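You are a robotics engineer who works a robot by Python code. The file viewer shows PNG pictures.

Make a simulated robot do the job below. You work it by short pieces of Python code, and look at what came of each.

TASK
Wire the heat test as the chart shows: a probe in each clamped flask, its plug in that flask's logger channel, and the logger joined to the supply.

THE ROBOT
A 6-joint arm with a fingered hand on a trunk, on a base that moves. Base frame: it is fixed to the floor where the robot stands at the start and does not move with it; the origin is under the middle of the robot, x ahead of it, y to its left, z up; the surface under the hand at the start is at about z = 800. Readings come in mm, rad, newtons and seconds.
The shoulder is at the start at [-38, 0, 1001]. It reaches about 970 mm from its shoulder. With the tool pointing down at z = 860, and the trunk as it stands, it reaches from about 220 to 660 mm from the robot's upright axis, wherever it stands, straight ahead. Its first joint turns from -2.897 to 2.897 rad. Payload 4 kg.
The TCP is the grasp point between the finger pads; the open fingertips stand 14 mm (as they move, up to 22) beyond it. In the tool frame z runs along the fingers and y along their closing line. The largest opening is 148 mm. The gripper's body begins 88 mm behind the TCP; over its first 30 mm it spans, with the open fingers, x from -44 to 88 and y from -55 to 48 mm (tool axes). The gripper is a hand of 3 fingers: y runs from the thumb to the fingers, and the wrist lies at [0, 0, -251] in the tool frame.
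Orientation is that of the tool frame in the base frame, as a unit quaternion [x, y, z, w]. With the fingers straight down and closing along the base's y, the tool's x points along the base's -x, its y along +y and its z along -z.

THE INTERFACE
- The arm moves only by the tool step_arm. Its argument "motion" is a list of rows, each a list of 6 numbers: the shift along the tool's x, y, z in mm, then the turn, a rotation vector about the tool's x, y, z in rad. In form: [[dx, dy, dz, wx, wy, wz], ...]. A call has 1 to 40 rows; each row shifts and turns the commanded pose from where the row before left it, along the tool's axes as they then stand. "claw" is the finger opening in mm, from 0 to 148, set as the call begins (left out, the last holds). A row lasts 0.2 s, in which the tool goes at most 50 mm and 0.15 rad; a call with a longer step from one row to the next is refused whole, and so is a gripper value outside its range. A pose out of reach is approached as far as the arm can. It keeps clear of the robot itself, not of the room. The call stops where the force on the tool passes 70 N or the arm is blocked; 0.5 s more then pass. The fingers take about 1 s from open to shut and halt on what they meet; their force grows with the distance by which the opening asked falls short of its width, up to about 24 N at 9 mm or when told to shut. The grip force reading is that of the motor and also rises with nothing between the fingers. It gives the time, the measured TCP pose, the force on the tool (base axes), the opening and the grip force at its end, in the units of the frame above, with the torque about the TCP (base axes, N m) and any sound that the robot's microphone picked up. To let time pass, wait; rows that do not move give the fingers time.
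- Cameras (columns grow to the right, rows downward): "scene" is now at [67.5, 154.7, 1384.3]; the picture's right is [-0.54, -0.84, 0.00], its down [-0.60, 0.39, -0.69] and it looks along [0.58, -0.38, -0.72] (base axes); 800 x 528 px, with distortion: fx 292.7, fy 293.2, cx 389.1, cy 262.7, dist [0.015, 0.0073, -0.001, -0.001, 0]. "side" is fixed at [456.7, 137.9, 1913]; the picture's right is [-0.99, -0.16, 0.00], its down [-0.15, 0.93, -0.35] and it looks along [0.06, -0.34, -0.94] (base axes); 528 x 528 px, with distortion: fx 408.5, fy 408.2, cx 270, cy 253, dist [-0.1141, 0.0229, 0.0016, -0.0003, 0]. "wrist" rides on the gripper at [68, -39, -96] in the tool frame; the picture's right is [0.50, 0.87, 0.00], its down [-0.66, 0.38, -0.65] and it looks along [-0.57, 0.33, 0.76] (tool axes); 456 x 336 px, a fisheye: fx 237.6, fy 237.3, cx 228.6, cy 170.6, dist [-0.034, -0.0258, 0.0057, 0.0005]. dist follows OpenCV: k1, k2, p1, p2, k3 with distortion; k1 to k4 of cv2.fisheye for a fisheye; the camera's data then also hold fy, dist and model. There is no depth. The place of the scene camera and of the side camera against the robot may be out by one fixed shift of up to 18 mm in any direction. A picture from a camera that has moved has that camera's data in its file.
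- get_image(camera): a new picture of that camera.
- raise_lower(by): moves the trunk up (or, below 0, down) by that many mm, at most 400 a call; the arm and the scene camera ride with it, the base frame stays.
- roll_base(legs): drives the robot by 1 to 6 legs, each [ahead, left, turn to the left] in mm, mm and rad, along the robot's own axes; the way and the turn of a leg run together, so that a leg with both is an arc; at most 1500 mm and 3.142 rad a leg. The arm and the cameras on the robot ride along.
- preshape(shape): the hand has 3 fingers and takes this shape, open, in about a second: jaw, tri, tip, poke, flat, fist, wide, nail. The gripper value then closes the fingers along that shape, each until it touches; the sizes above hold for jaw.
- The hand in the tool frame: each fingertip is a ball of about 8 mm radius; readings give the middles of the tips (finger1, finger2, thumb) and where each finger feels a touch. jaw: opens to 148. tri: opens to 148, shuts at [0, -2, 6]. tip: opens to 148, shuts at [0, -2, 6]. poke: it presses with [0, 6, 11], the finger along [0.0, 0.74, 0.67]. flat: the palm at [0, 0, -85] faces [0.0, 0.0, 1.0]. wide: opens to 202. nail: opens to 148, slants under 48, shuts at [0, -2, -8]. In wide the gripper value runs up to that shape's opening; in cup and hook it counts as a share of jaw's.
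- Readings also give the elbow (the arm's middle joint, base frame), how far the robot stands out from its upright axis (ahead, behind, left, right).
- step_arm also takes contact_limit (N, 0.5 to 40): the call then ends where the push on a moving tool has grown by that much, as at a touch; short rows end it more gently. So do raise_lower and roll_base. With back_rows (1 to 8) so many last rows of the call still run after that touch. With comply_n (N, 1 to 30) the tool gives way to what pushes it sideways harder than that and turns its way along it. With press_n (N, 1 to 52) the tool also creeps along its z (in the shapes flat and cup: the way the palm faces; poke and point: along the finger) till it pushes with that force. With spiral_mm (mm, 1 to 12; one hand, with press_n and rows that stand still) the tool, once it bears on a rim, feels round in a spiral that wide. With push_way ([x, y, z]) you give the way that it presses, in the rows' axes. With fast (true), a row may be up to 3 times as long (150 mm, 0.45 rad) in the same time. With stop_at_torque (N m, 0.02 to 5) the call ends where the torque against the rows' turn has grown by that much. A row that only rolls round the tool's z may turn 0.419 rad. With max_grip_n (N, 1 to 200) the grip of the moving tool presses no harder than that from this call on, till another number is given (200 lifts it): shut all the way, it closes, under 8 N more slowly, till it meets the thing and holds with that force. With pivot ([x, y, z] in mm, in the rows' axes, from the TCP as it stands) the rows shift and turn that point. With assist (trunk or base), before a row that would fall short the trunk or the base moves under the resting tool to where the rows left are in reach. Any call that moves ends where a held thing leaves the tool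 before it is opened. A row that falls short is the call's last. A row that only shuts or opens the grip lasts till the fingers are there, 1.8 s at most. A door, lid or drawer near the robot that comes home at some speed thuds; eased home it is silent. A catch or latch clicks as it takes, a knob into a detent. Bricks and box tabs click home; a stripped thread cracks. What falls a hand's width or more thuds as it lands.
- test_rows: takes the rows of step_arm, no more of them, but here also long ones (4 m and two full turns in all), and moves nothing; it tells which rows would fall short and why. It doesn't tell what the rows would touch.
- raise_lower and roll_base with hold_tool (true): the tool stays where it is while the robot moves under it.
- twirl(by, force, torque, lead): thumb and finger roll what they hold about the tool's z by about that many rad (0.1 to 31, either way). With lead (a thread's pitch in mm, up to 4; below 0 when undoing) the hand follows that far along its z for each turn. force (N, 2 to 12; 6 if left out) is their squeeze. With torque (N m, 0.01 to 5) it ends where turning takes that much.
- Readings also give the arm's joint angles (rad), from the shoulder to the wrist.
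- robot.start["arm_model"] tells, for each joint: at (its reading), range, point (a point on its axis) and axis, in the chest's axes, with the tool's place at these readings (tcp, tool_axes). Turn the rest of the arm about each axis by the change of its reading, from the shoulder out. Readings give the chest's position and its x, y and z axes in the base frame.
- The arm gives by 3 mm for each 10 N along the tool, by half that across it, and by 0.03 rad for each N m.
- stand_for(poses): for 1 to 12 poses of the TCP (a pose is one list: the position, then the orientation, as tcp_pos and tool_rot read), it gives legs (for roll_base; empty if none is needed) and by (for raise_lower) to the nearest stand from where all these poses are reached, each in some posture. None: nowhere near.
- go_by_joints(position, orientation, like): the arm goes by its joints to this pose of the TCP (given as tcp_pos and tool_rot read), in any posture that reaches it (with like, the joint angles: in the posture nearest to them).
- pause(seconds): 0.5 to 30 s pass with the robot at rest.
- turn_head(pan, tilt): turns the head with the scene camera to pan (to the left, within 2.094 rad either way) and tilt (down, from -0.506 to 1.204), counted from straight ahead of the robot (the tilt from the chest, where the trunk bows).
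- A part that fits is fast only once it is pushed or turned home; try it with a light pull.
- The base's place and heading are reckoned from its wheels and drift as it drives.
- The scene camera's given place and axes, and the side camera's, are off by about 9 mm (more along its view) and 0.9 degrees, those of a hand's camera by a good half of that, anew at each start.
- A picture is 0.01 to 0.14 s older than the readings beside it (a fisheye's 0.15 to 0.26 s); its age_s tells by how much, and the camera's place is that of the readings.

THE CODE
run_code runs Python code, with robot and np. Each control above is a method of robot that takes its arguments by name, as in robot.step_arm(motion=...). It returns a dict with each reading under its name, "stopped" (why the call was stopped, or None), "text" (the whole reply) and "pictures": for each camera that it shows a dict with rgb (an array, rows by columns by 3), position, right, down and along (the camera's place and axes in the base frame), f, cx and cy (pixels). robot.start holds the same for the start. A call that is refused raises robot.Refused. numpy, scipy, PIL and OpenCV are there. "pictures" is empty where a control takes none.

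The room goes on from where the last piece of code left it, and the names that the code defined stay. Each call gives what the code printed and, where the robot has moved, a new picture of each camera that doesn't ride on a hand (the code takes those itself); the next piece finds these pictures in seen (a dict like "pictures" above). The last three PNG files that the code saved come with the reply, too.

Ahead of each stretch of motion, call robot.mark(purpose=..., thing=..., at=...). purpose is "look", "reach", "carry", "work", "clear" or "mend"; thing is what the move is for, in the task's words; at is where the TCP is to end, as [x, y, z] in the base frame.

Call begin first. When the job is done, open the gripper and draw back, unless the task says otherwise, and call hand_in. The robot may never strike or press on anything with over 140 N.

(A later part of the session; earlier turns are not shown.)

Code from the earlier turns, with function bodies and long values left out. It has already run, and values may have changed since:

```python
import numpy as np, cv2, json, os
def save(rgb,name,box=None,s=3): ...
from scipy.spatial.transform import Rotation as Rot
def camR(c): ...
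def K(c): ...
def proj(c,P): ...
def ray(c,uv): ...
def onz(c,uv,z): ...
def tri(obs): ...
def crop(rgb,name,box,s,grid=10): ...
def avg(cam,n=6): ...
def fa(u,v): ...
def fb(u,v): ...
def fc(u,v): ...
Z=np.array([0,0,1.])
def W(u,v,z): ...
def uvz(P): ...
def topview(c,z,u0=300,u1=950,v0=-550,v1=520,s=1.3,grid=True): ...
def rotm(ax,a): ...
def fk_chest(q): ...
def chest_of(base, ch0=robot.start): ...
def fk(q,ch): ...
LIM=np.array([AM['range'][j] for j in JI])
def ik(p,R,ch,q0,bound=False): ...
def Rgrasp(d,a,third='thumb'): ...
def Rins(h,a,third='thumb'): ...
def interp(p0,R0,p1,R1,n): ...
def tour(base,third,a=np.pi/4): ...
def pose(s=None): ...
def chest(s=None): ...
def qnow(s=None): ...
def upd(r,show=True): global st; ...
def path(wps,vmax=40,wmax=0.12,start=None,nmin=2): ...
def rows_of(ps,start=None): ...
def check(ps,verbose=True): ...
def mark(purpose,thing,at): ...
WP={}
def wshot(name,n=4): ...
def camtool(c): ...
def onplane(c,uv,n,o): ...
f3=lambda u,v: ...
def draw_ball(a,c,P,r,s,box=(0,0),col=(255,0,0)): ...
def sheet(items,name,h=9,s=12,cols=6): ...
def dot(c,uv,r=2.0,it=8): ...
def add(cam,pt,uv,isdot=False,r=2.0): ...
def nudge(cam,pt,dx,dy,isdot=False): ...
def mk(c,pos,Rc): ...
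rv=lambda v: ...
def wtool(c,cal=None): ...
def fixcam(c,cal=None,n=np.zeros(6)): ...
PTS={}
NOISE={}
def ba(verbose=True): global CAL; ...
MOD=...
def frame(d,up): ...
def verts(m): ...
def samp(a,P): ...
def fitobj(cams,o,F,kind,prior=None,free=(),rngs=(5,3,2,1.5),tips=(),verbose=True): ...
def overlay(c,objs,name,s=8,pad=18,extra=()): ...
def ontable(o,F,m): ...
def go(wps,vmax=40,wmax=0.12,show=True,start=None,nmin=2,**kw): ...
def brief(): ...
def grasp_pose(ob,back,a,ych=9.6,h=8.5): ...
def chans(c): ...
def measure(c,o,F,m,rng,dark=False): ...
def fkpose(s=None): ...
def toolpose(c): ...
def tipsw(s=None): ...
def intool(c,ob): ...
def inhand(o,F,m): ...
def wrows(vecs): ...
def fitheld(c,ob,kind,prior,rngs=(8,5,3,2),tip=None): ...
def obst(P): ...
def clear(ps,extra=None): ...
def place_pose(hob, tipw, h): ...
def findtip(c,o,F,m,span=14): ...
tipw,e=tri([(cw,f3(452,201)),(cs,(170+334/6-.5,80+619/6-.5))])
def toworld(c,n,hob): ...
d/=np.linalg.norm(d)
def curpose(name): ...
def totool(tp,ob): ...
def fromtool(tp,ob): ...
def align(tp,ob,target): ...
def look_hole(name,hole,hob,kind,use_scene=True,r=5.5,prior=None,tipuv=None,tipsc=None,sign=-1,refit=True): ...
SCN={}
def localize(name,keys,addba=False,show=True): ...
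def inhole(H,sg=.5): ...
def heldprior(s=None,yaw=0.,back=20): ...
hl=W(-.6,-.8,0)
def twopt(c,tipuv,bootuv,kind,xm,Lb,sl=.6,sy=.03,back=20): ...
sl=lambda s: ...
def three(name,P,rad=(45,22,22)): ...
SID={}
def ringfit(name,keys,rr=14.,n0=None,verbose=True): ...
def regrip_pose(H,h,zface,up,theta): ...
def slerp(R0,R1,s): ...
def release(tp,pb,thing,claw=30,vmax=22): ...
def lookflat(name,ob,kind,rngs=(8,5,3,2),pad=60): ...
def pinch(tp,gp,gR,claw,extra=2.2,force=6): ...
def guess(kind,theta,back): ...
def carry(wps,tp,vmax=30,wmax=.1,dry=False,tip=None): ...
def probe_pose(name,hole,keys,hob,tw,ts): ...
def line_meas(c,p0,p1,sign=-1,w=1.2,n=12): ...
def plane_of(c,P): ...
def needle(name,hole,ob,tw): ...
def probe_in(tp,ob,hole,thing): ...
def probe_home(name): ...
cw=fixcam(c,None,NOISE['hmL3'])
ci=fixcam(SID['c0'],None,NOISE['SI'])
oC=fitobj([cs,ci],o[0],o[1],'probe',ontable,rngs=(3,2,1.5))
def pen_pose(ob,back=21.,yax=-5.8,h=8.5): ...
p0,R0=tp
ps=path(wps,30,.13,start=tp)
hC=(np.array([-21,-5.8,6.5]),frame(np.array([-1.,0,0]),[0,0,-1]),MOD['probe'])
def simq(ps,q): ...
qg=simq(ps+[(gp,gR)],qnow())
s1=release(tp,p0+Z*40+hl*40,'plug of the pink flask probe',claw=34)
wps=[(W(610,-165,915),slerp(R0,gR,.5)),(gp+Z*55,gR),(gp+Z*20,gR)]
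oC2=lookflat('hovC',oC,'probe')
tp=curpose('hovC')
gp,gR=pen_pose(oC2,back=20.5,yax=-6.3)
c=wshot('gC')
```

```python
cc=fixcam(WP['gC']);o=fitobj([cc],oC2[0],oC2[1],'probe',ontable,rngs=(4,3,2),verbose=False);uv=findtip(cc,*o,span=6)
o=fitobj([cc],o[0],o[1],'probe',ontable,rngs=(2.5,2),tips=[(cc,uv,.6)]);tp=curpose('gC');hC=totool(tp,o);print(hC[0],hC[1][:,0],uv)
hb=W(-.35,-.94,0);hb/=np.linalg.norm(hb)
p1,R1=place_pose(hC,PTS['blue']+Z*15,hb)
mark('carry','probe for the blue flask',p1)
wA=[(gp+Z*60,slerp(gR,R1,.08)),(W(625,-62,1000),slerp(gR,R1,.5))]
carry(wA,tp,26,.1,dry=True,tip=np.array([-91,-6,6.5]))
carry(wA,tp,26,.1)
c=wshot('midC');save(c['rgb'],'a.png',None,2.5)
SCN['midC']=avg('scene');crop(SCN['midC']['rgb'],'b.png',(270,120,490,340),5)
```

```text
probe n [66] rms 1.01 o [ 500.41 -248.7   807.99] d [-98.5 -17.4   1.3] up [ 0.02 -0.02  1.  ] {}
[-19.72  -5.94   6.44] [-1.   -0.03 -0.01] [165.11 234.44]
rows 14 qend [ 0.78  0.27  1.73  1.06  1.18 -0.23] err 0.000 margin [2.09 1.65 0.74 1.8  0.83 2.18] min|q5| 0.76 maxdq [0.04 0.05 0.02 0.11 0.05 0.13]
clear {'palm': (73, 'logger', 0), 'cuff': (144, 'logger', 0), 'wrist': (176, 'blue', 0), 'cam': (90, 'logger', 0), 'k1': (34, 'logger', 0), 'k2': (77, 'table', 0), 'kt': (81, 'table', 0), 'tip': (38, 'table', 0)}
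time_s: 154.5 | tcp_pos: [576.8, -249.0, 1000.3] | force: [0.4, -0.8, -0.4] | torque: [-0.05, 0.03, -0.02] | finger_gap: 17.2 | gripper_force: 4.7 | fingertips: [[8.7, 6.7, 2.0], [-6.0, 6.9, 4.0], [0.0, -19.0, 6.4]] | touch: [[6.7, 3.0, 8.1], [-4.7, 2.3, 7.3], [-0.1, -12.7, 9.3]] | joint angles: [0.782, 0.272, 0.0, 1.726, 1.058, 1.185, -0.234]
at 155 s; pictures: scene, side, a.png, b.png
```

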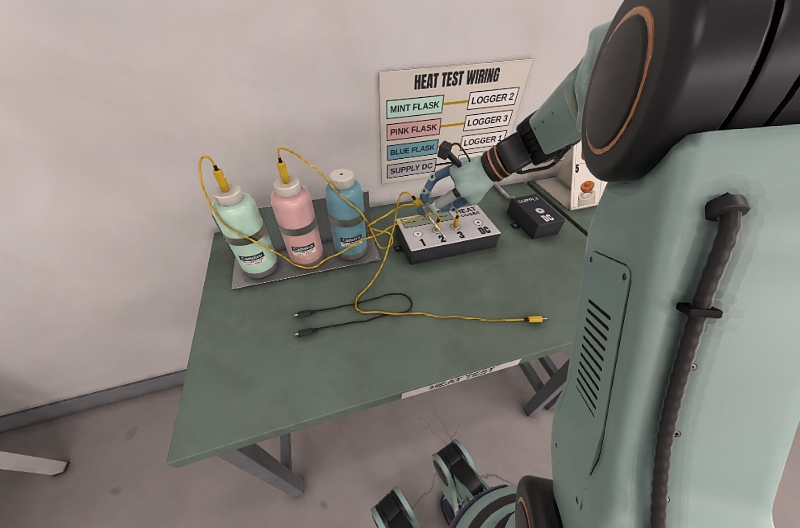

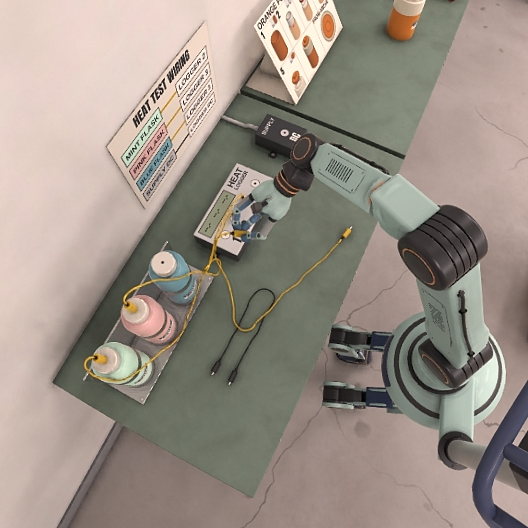

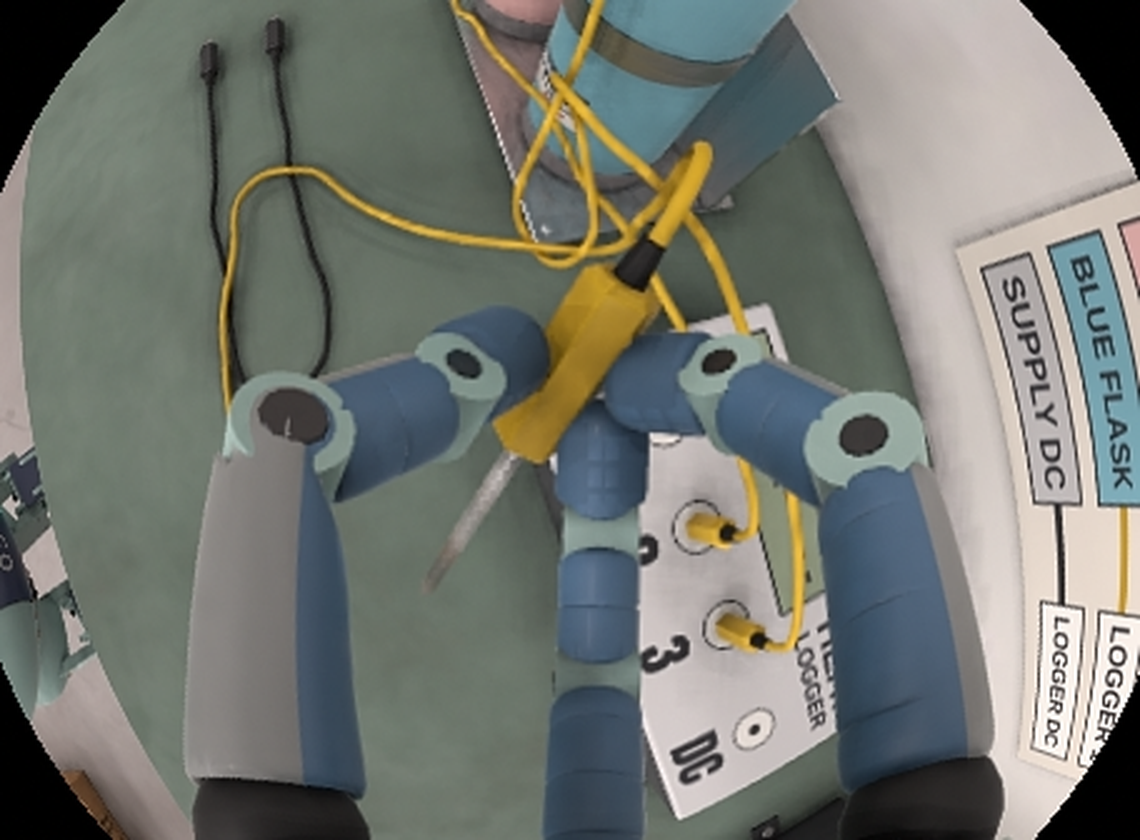

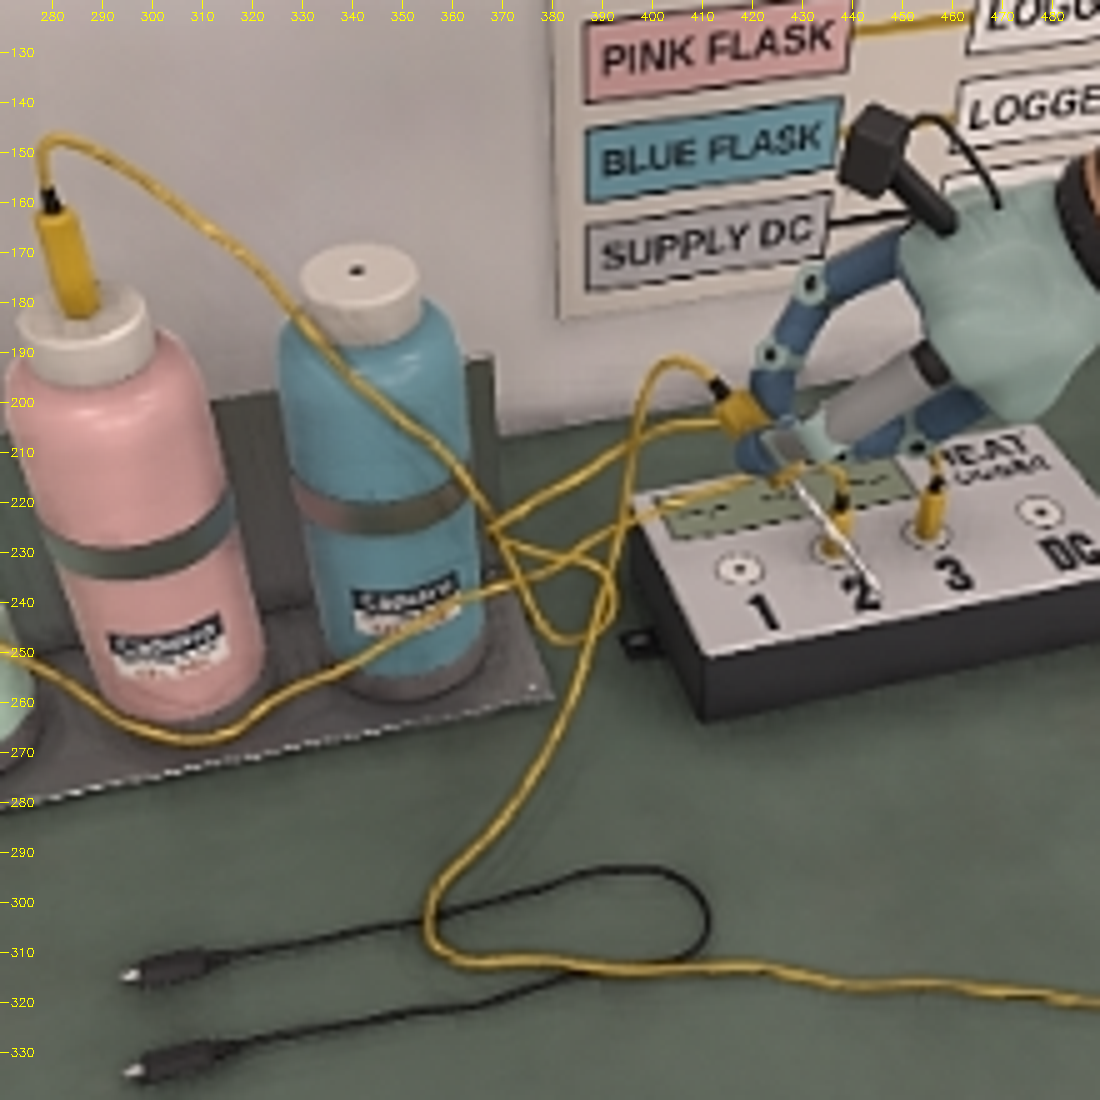

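```python
cc=fixcam(WP['midC']);tp=curpose('midC');ob=fromtool(tp,hC)
cs=fixcam(SCN['midC'])
pr=lambda o,F,m:[((tp[1].T@(o-F[:,0]*20-tp[0]))[1]+5.)/1.5,((tp[1].T@(o-F[:,0]*20-tp[0]))[0]-0.3)/1.5,(tp[1].T@F[:,0])[1]/.04]
ob=fitobj([cc],ob[0]+tp[1][:,2]*2.5,ob[1],'probe',pr,rngs=(5,3,2),tips=[(cc,np.array([170.6,236.3]),.6),(cs,np.array([444.6,236.6]),.7)])
h2=totool(tp,ob);print(h2[0],h2[1])
overlay(cc,[ob],'a.png',pad=30);overlay(cs,[ob],'b.png',s=12)
```

```text
probe n [54] rms 1.54 o [ 567.37 -246.08  976.1 ] d [-67.7 -34.1 -65.2] up [-0.44 -0.52  0.73] {}
[-22.03  -4.11  12.19] [[-1.    0.    0.08]
 [ 0.01  0.99  0.11]
 [-0.08  0.11 -0.99]]
at 155 s; pictures: a.png, b.png
```

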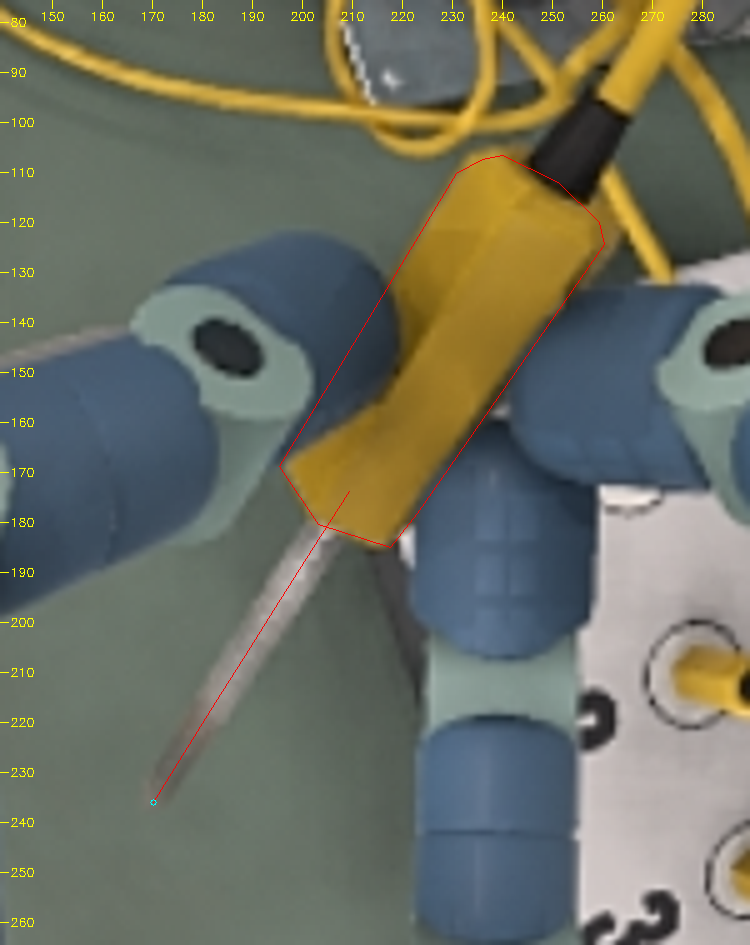

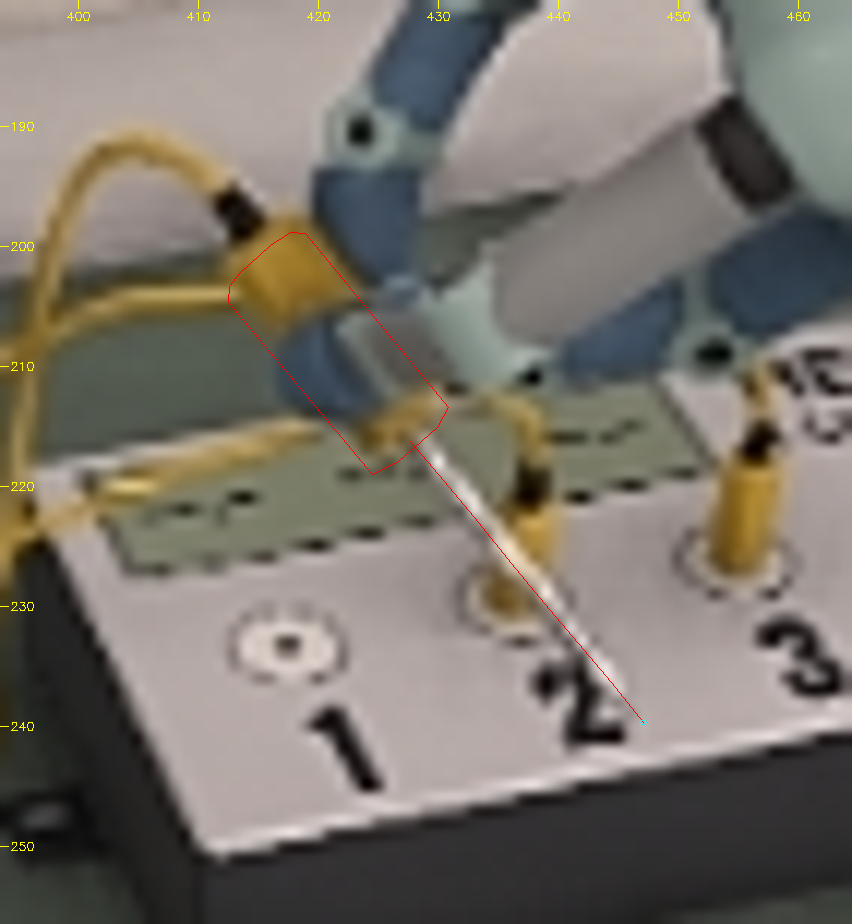

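```python
hC2=(np.array([-20.,-5.1,9.6]),frame(np.array([-1,0.0,.045]),[0,0,-1]),MOD['probe'])
p1,R1=place_pose(hC2,PTS['blue']+Z*16,hb)
mark('carry','probe for the blue flask',p1)
wB=[(W(665,-30,1095),slerp(tp[1],R1,.6)),(W(712,35,1146),slerp(tp[1],R1,.97)),(p1,R1)]
pp=path(wB,22,.09,start=tp);check(pp);clear(pp,np.array([-90,-5,12]))
go(wB,22,.09,start=tp)
three('ovB',PTS['blue']+Z*30,rad=(45,32,32))
```

```text
rows 15 qend [ 0.56  0.52  1.32  1.67  1.5  -0.43] err 0.000 margin [2.04 1.54 0.84 1.19 0.4  2.56] min|q5| 1.19 maxdq [0.04 0.03 0.04 0.06 0.06 0.04]
clear {'palm': (86, 'blue', 14), 'cuff': (148, 'blue', 14), 'wrist': (197, 'blue', 14), 'cam': (181, 'blue', 14), 'k1': (140, 'blue', 14), 'k2': (61, 'blue', 14), 'kt': (102, 'blue', 14), 'tip': (15, 'blue', 14)}
time_s: 158.0 | tcp_pos: [737.1, -136.7, 1142.1] | force: [0.0, -1.0, 0.1] | torque: [0.01, 0.01, -0.03] | finger_gap: 16.9 | gripper_force: 4.8 | fingertips: [[9.8, 8.3, 2.4], [-6.0, 6.9, 4.0], [0.0, -19.0, 6.4]] | touch: [[8.6, 3.1, 10.6], [-4.8, 1.9, 8.1], [0.2, -13.3, 8.8]] | joint angles: [0.56, 0.524, 0.0, 1.314, 1.674, 1.497, -0.424]
  off [ 1.31 -0.18 -0.2 ] [ 0.35  0.21 -0.1 ]
at 158 s; pictures: scene, side, a.png, b.png
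```

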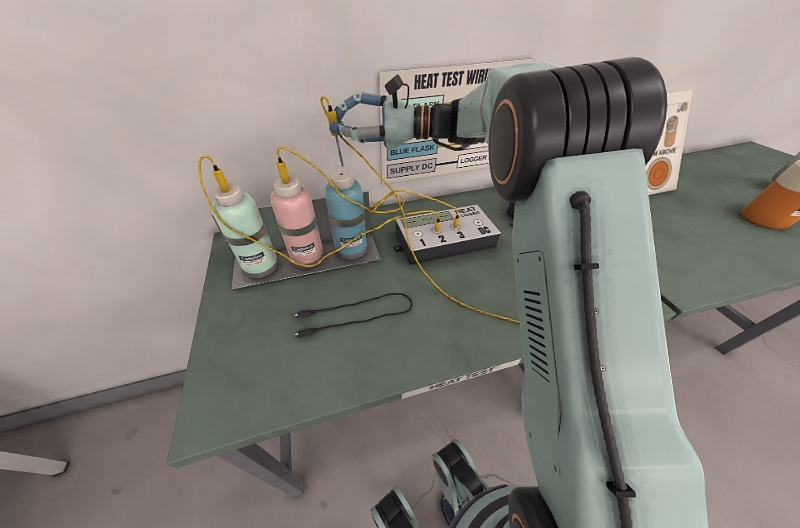

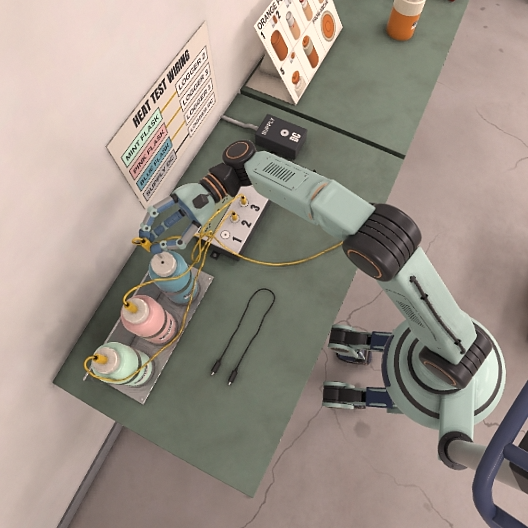

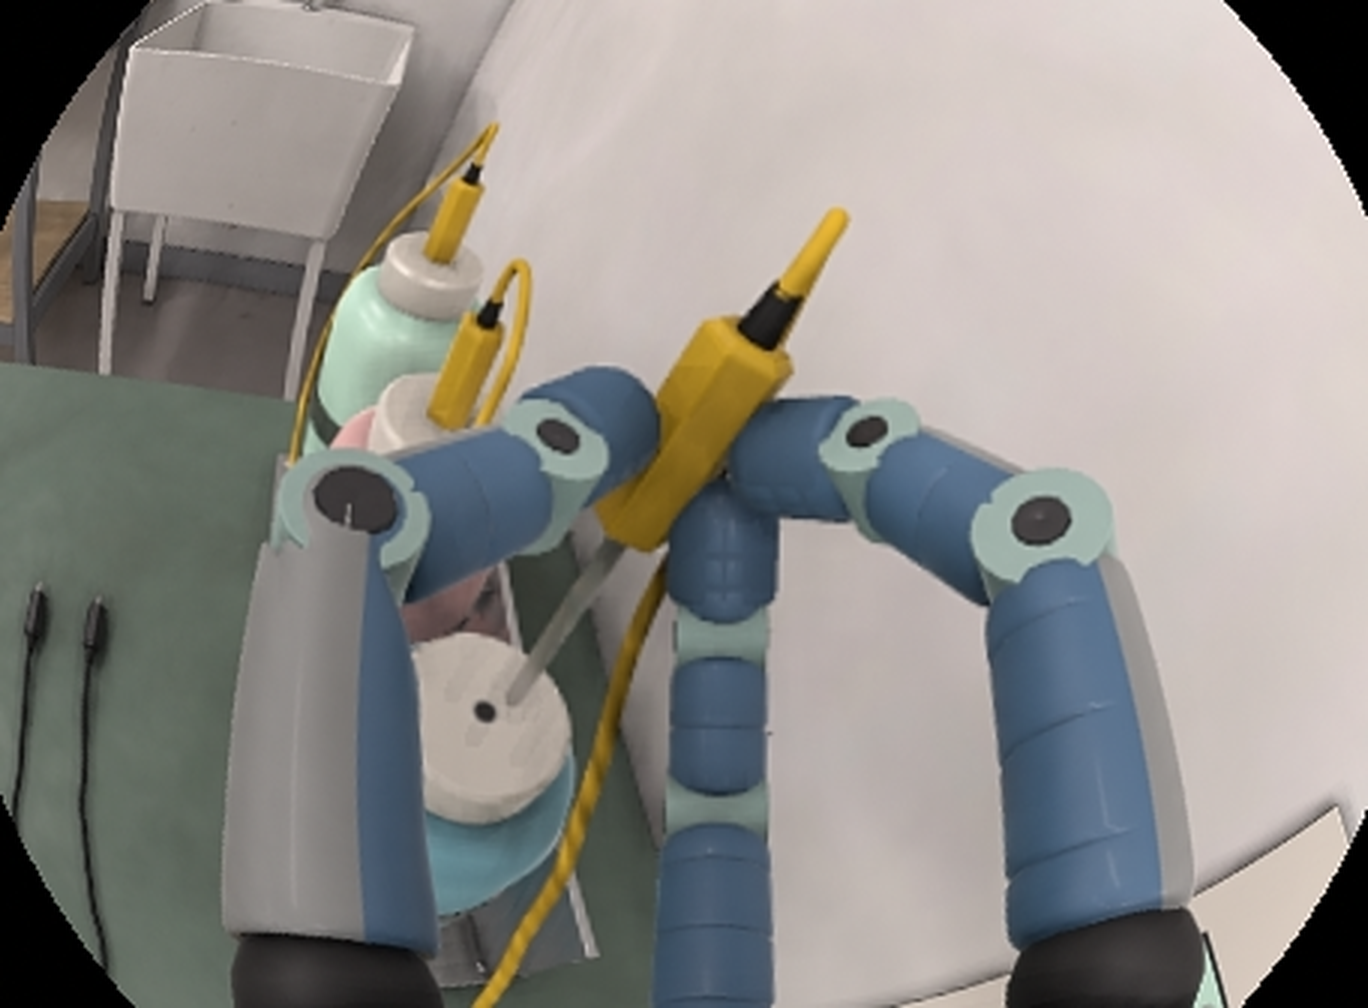

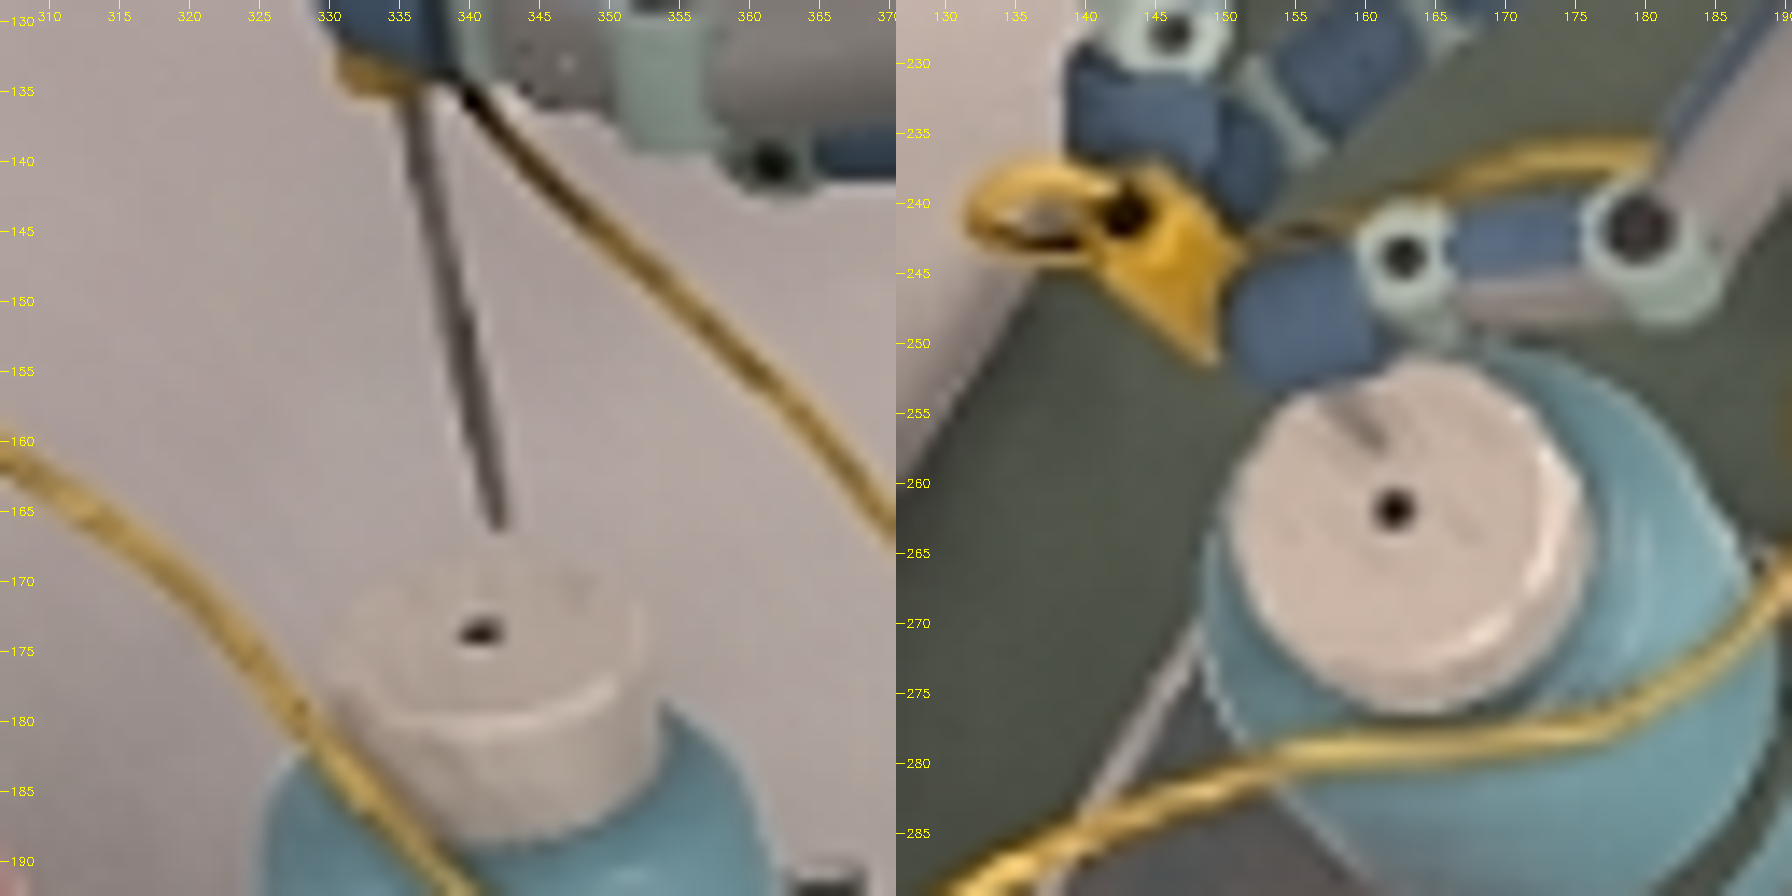

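```python
tp=localize('ovB',['blue'])
tw=f3((512,704));print(tw)
cw=fixcam(WP['ovB'],None,NOISE['ovB']);cs=fixcam(SCN['ovB']);ci=fixcam(SID['ovB'],None,NOISE['SI'])
print('side hole',proj(ci,PTS['blue']),dot(ci,proj(ci,PTS['blue'])[0]))
tipw,r=tri([(cw,tw),(cs,(342.2,166.5))]);print('tri',uvz(tipw-PTS['blue']),r)
ob=fromtool(tp,hC2);d=tipw-(ob[0]-ob[1][:,0]*20);d/=np.linalg.norm(d);ob=(tipw-d*69.6,frame(d,ob[1][:,2]),MOD['probe'])
for i in range(2): ob=needle('ovB','blue',ob,tw)
h3=totool(tp,ob);print(h3[0],h3[1][:,0],'side tip',proj(ci,ob[0]+ob[1][:,0]*69.6))
overlay(cw,[ob],'a.png',extra=[PTS['blue']]);overlay(cs,[ob],'b.png',s=10,extra=[PTS['blue']])
```

```text
loc [ 0.92 -0.36  0.34 -0.05 -0.13 -0.01] res [ 0.1 -0. ]
Traceback (most recent call last):
  File "code89", line 2, in <module>
    tw=f3((512,704));print(tw)
TypeError: <lambda>() missing 1 required positional argument: 'v'
at 158 s; pictures: none, as the robot has not moved
```

```python
tw=np.array(f3(512,704));print(tw)
cw=fixcam(WP['ovB'],None,NOISE['ovB']);cs=fixcam(SCN['ovB']);ci=fixcam(SID['ovB'],None,NOISE['SI'])
print('side hole',proj(ci,PTS['blue']),dot(ci,proj(ci,PTS['blue'])[0]))
tipw,r=tri([(cw,tw),(cs,(342.2,166.5))]);print('tri',uvz(tipw-PTS['blue']),r)
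ob=fromtool(tp,hC2);d=tipw-(ob[0]-ob[1][:,0]*20);d/=np.linalg.norm(d);ob=(tipw-d*69.6,frame(d,ob[1][:,2]),MOD['probe'])
for i in range(2): ob=needle('ovB','blue',ob,tw)
h3=totool(tp,ob);print(h3[0],h3[1][:,0],'side tip',proj(ci,ob[0]+ob[1][:,0]*69.6))
overlay(cw,[ob],'a.png',extra=[PTS['blue']]);overlay(cs,[ob],'b.png',s=10,extra=[PTS['blue']])
```

```text
[170.17 234.17]
side hole [[162.1  262.06]] [162.15 261.93]
tri [ 1.87 -4.97 15.53] [array([-0.1,  0.2]), array([-0.1, -0. ])]
n 6 12 sep 54 tip-hole [ 0.24 -5.28 17.85] d [ -3.93  -7.8  -99.62]
n 7 12 sep 54 tip-hole [-0.47 -5.16 18.46] d [ -5.45  -7.61 -99.56]
[-18.23  -4.63   9.82] [-1.   -0.02 -0.05] side tip [[161.43 257.48]]
at 158 s; pictures: a.png, b.png
```

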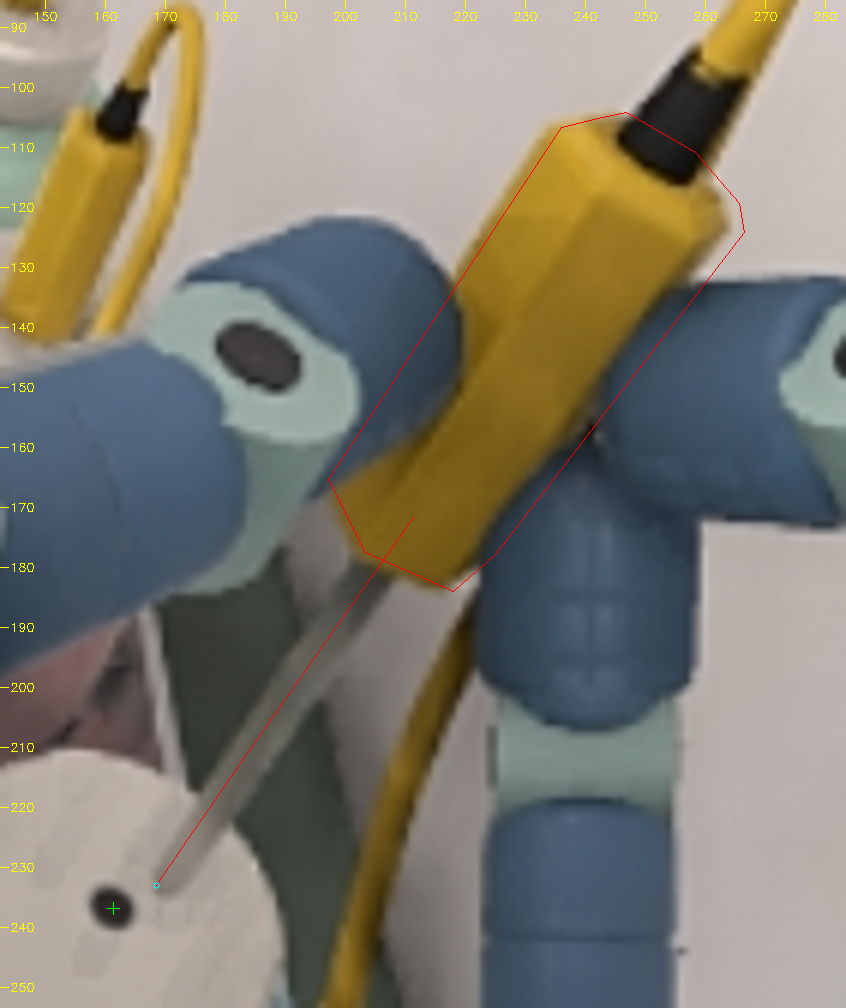

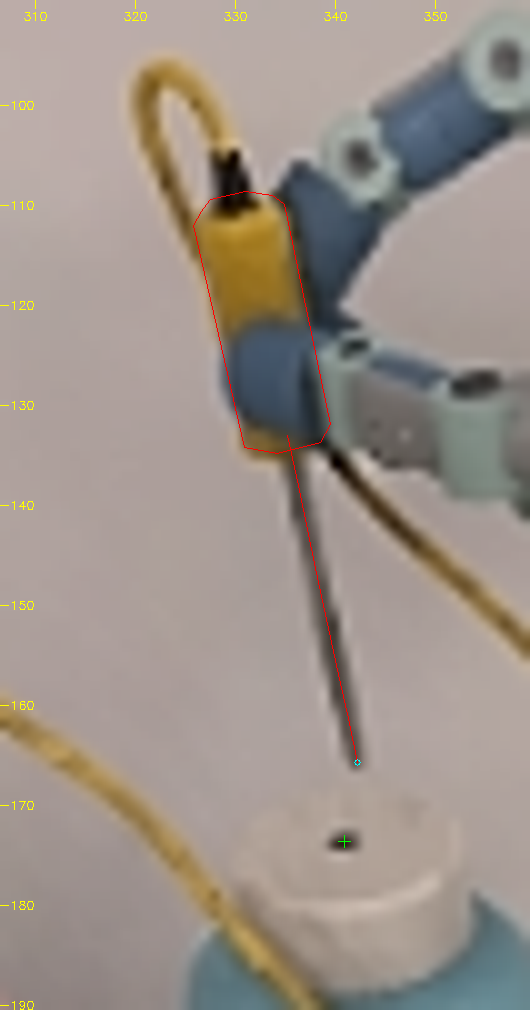

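```python
tail,r=tri([(cw,(261.6,100.0)),(cs,(328.9,104.7))]);print(r,'len',np.linalg.norm(tail-tipw),'side',proj(ci,[tail,tipw]))
d=(tipw-tail)/np.linalg.norm(tipw-tail);print(uvz(d)*100)
ob=(tipw-d*69.6,frame(d,ob[1][:,2]),MOD['probe']);h3=totool(tp,ob);print(h3[0],h3[1][:,0])
overlay(cw,[ob],'a.png',extra=[PTS['blue']]);overlay(cs,[ob],'b.png',s=10,extra=[PTS['blue']])
al=align(tp,ob,PTS['blue']+Z*5);print(uvz(al[0]-tp[0]))
```

```text
[array([ 1.1, -1.1]), array([0.1, 0.4])] len 123.9801508342603 side [[140.73 239.55]
 [160.82 257.54]]
[ -3.1   -7.47 -99.67]
[-21.06  -3.98  10.27] [-1.    0.   -0.04]
[ -4.69  -1.8  -11.12]
at 158 s; pictures: a.png, b.png
```

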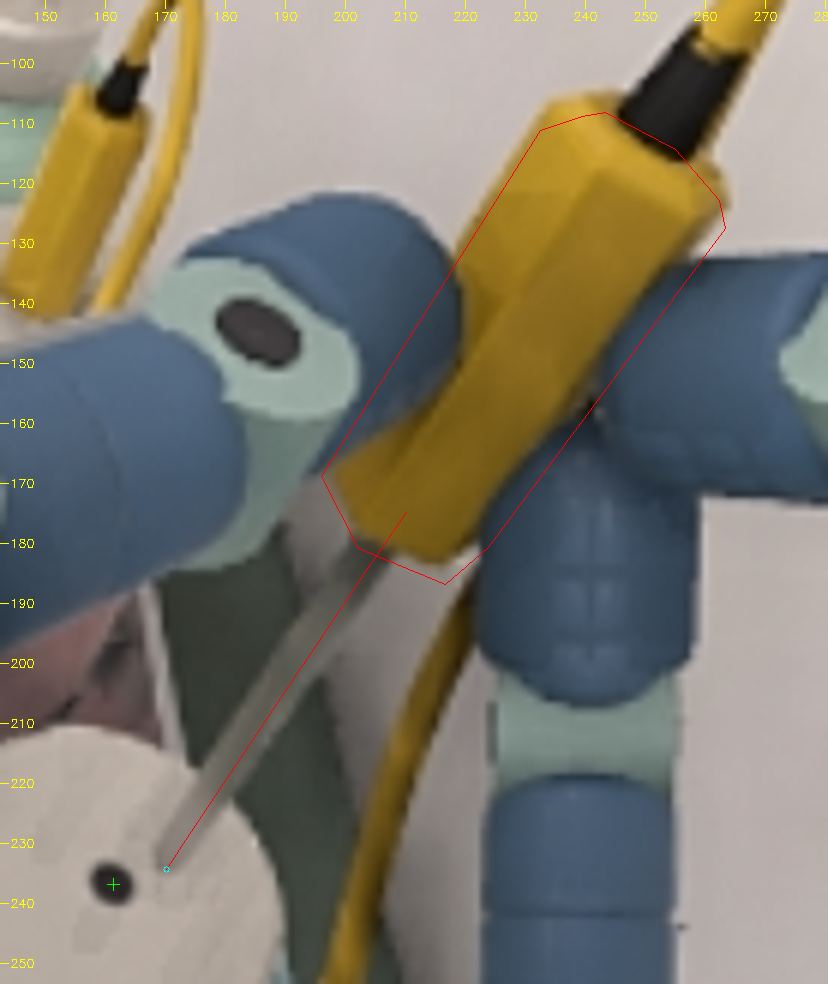

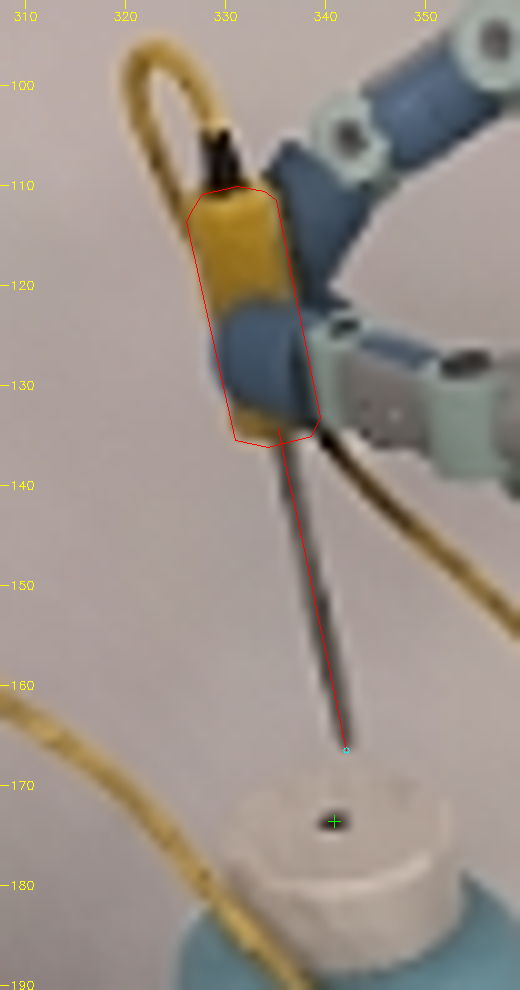

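```python
al=align(tp,ob,PTS['blue']+Z*4)
go([al],8,.04,start=tp)
c=three('ovB2',PTS['blue']+Z*8,rad=(45,16,16))
tp=localize('ovB2',['blue']);ob=fromtool(tp,h3);cw=fixcam(c,None,NOISE['ovB2'])
print('pred',uvz(ob[0]+ob[1][:,0]*69.6-PTS['blue']))
crop(c['rgb'],'a.png',(145,195,215,260),14,5)
```

```text
time_s: 159.6 | tcp_pos: [732.6, -136.4, 1130.7] | force: [0.1, 0.3, -1.1] | torque: [-0.04, 0.01, 0.01] | finger_gap: 16.9 | gripper_force: 5.3 | fingertips: [[9.8, 8.3, 2.4], [-6.0, 6.9, 4.0], [0.0, -19.0, 6.4]] | touch: [[8.2, 3.6, 9.6], [-4.9, 2.7, 7.6], [0.9, -12.6, 8.6]] | joint angles: [0.559, 0.545, 0.0, 1.372, 1.749, 1.541, -0.506]
  off [-0.83  1.36  0.19] [-0.13  0.27 -0.14]
loc [ 1.02 -1.12  0.18 -0.14 -0.13 -0.02] res [0.2 0.1]
pred [0.04 0.21 4.46]
at 160 s; pictures: scene, side, b.png, a.png
```

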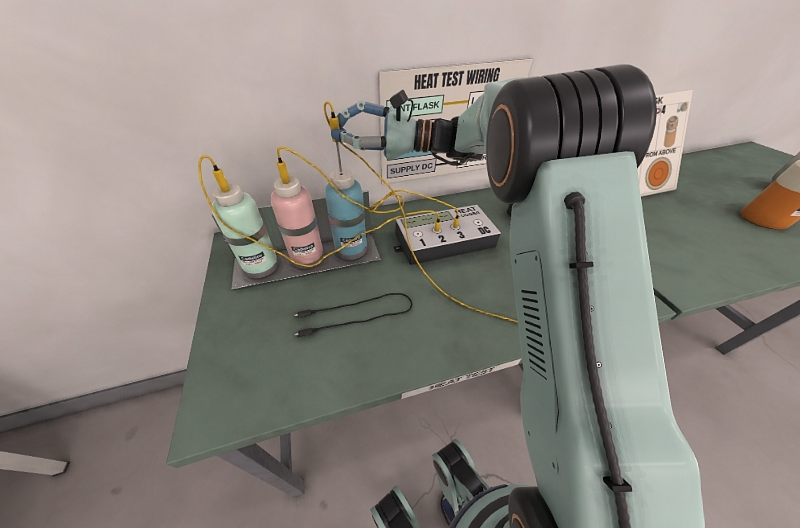

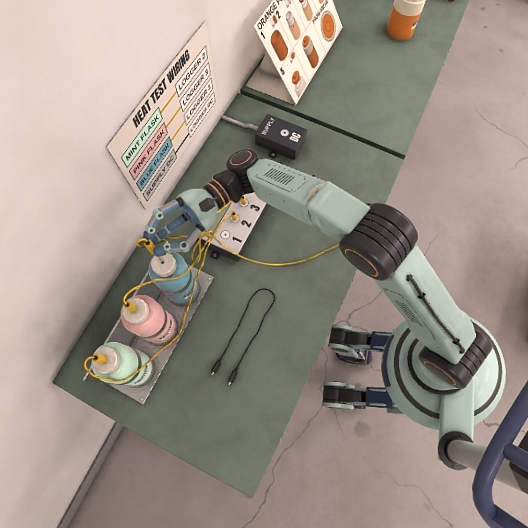

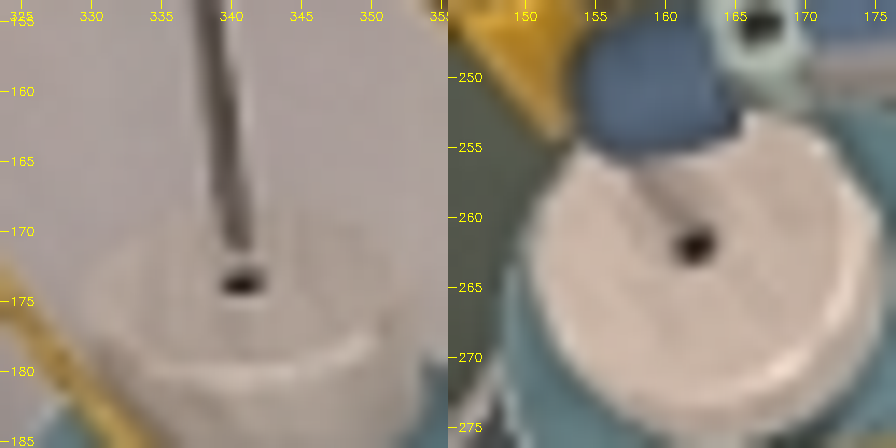

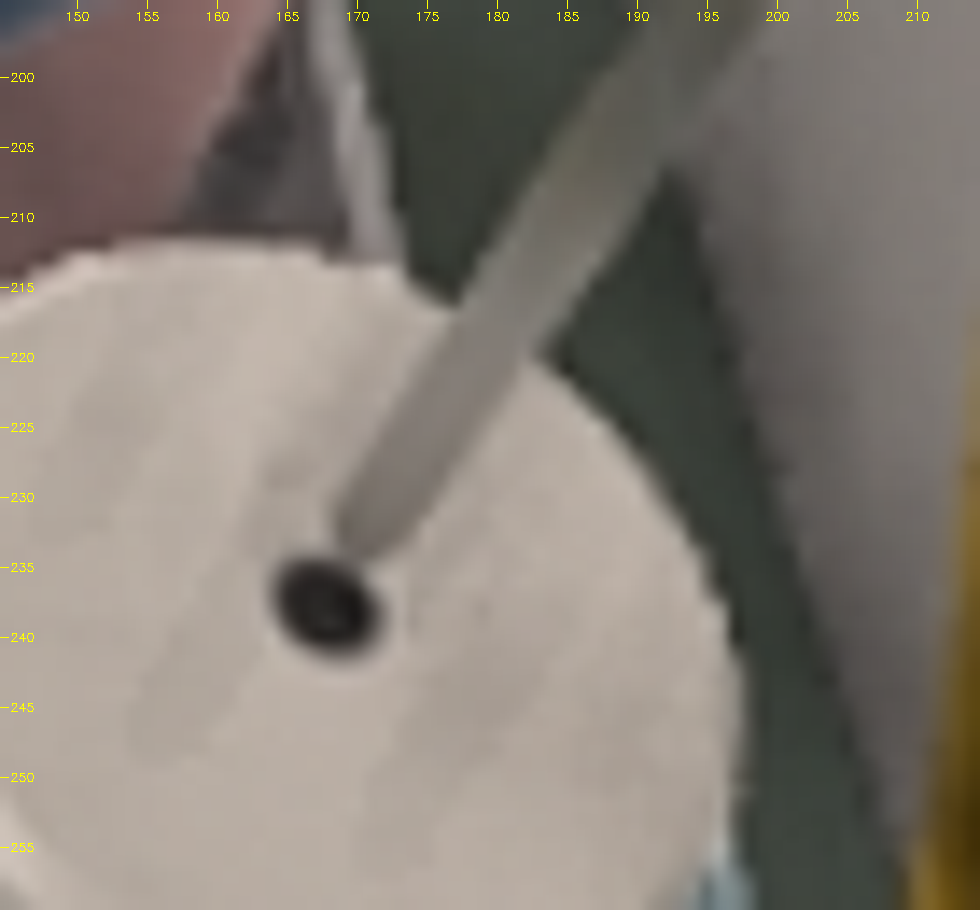

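```python
probe_in(tp,ob,'blue','probe for the blue flask')
c=three('inB',PTS['blue']+Z*30,rad=(45,32,32));t2=curpose('inB');print(uvz(t2[0]-toolpose(WP['ovB2'])[0]))
```

```text
time_s: 162.1 | tcp_pos: [732.9, -137.1, 1096.6] | force: [0.0, -0.2, 2.4] | torque: [0.05, -0.01, -0.04] | finger_gap: 16.9 | gripper_force: 4.7 | fingertips: [[10.9, 7.8, 3.6], [-5.2, 7.1, 3.8], [-0.2, -18.7, 6.4]] | touch: [[7.9, 3.1, 9.6], [-5.4, 1.7, 8.5], [0.6, -12.9, 9.5]] | joint angles: [0.553, 0.588, 0.0, 1.403, 1.754, 1.55, -0.581]
[  0.55  -0.63 -34.85]
at 162 s; pictures: scene, side, a.png, b.png
```

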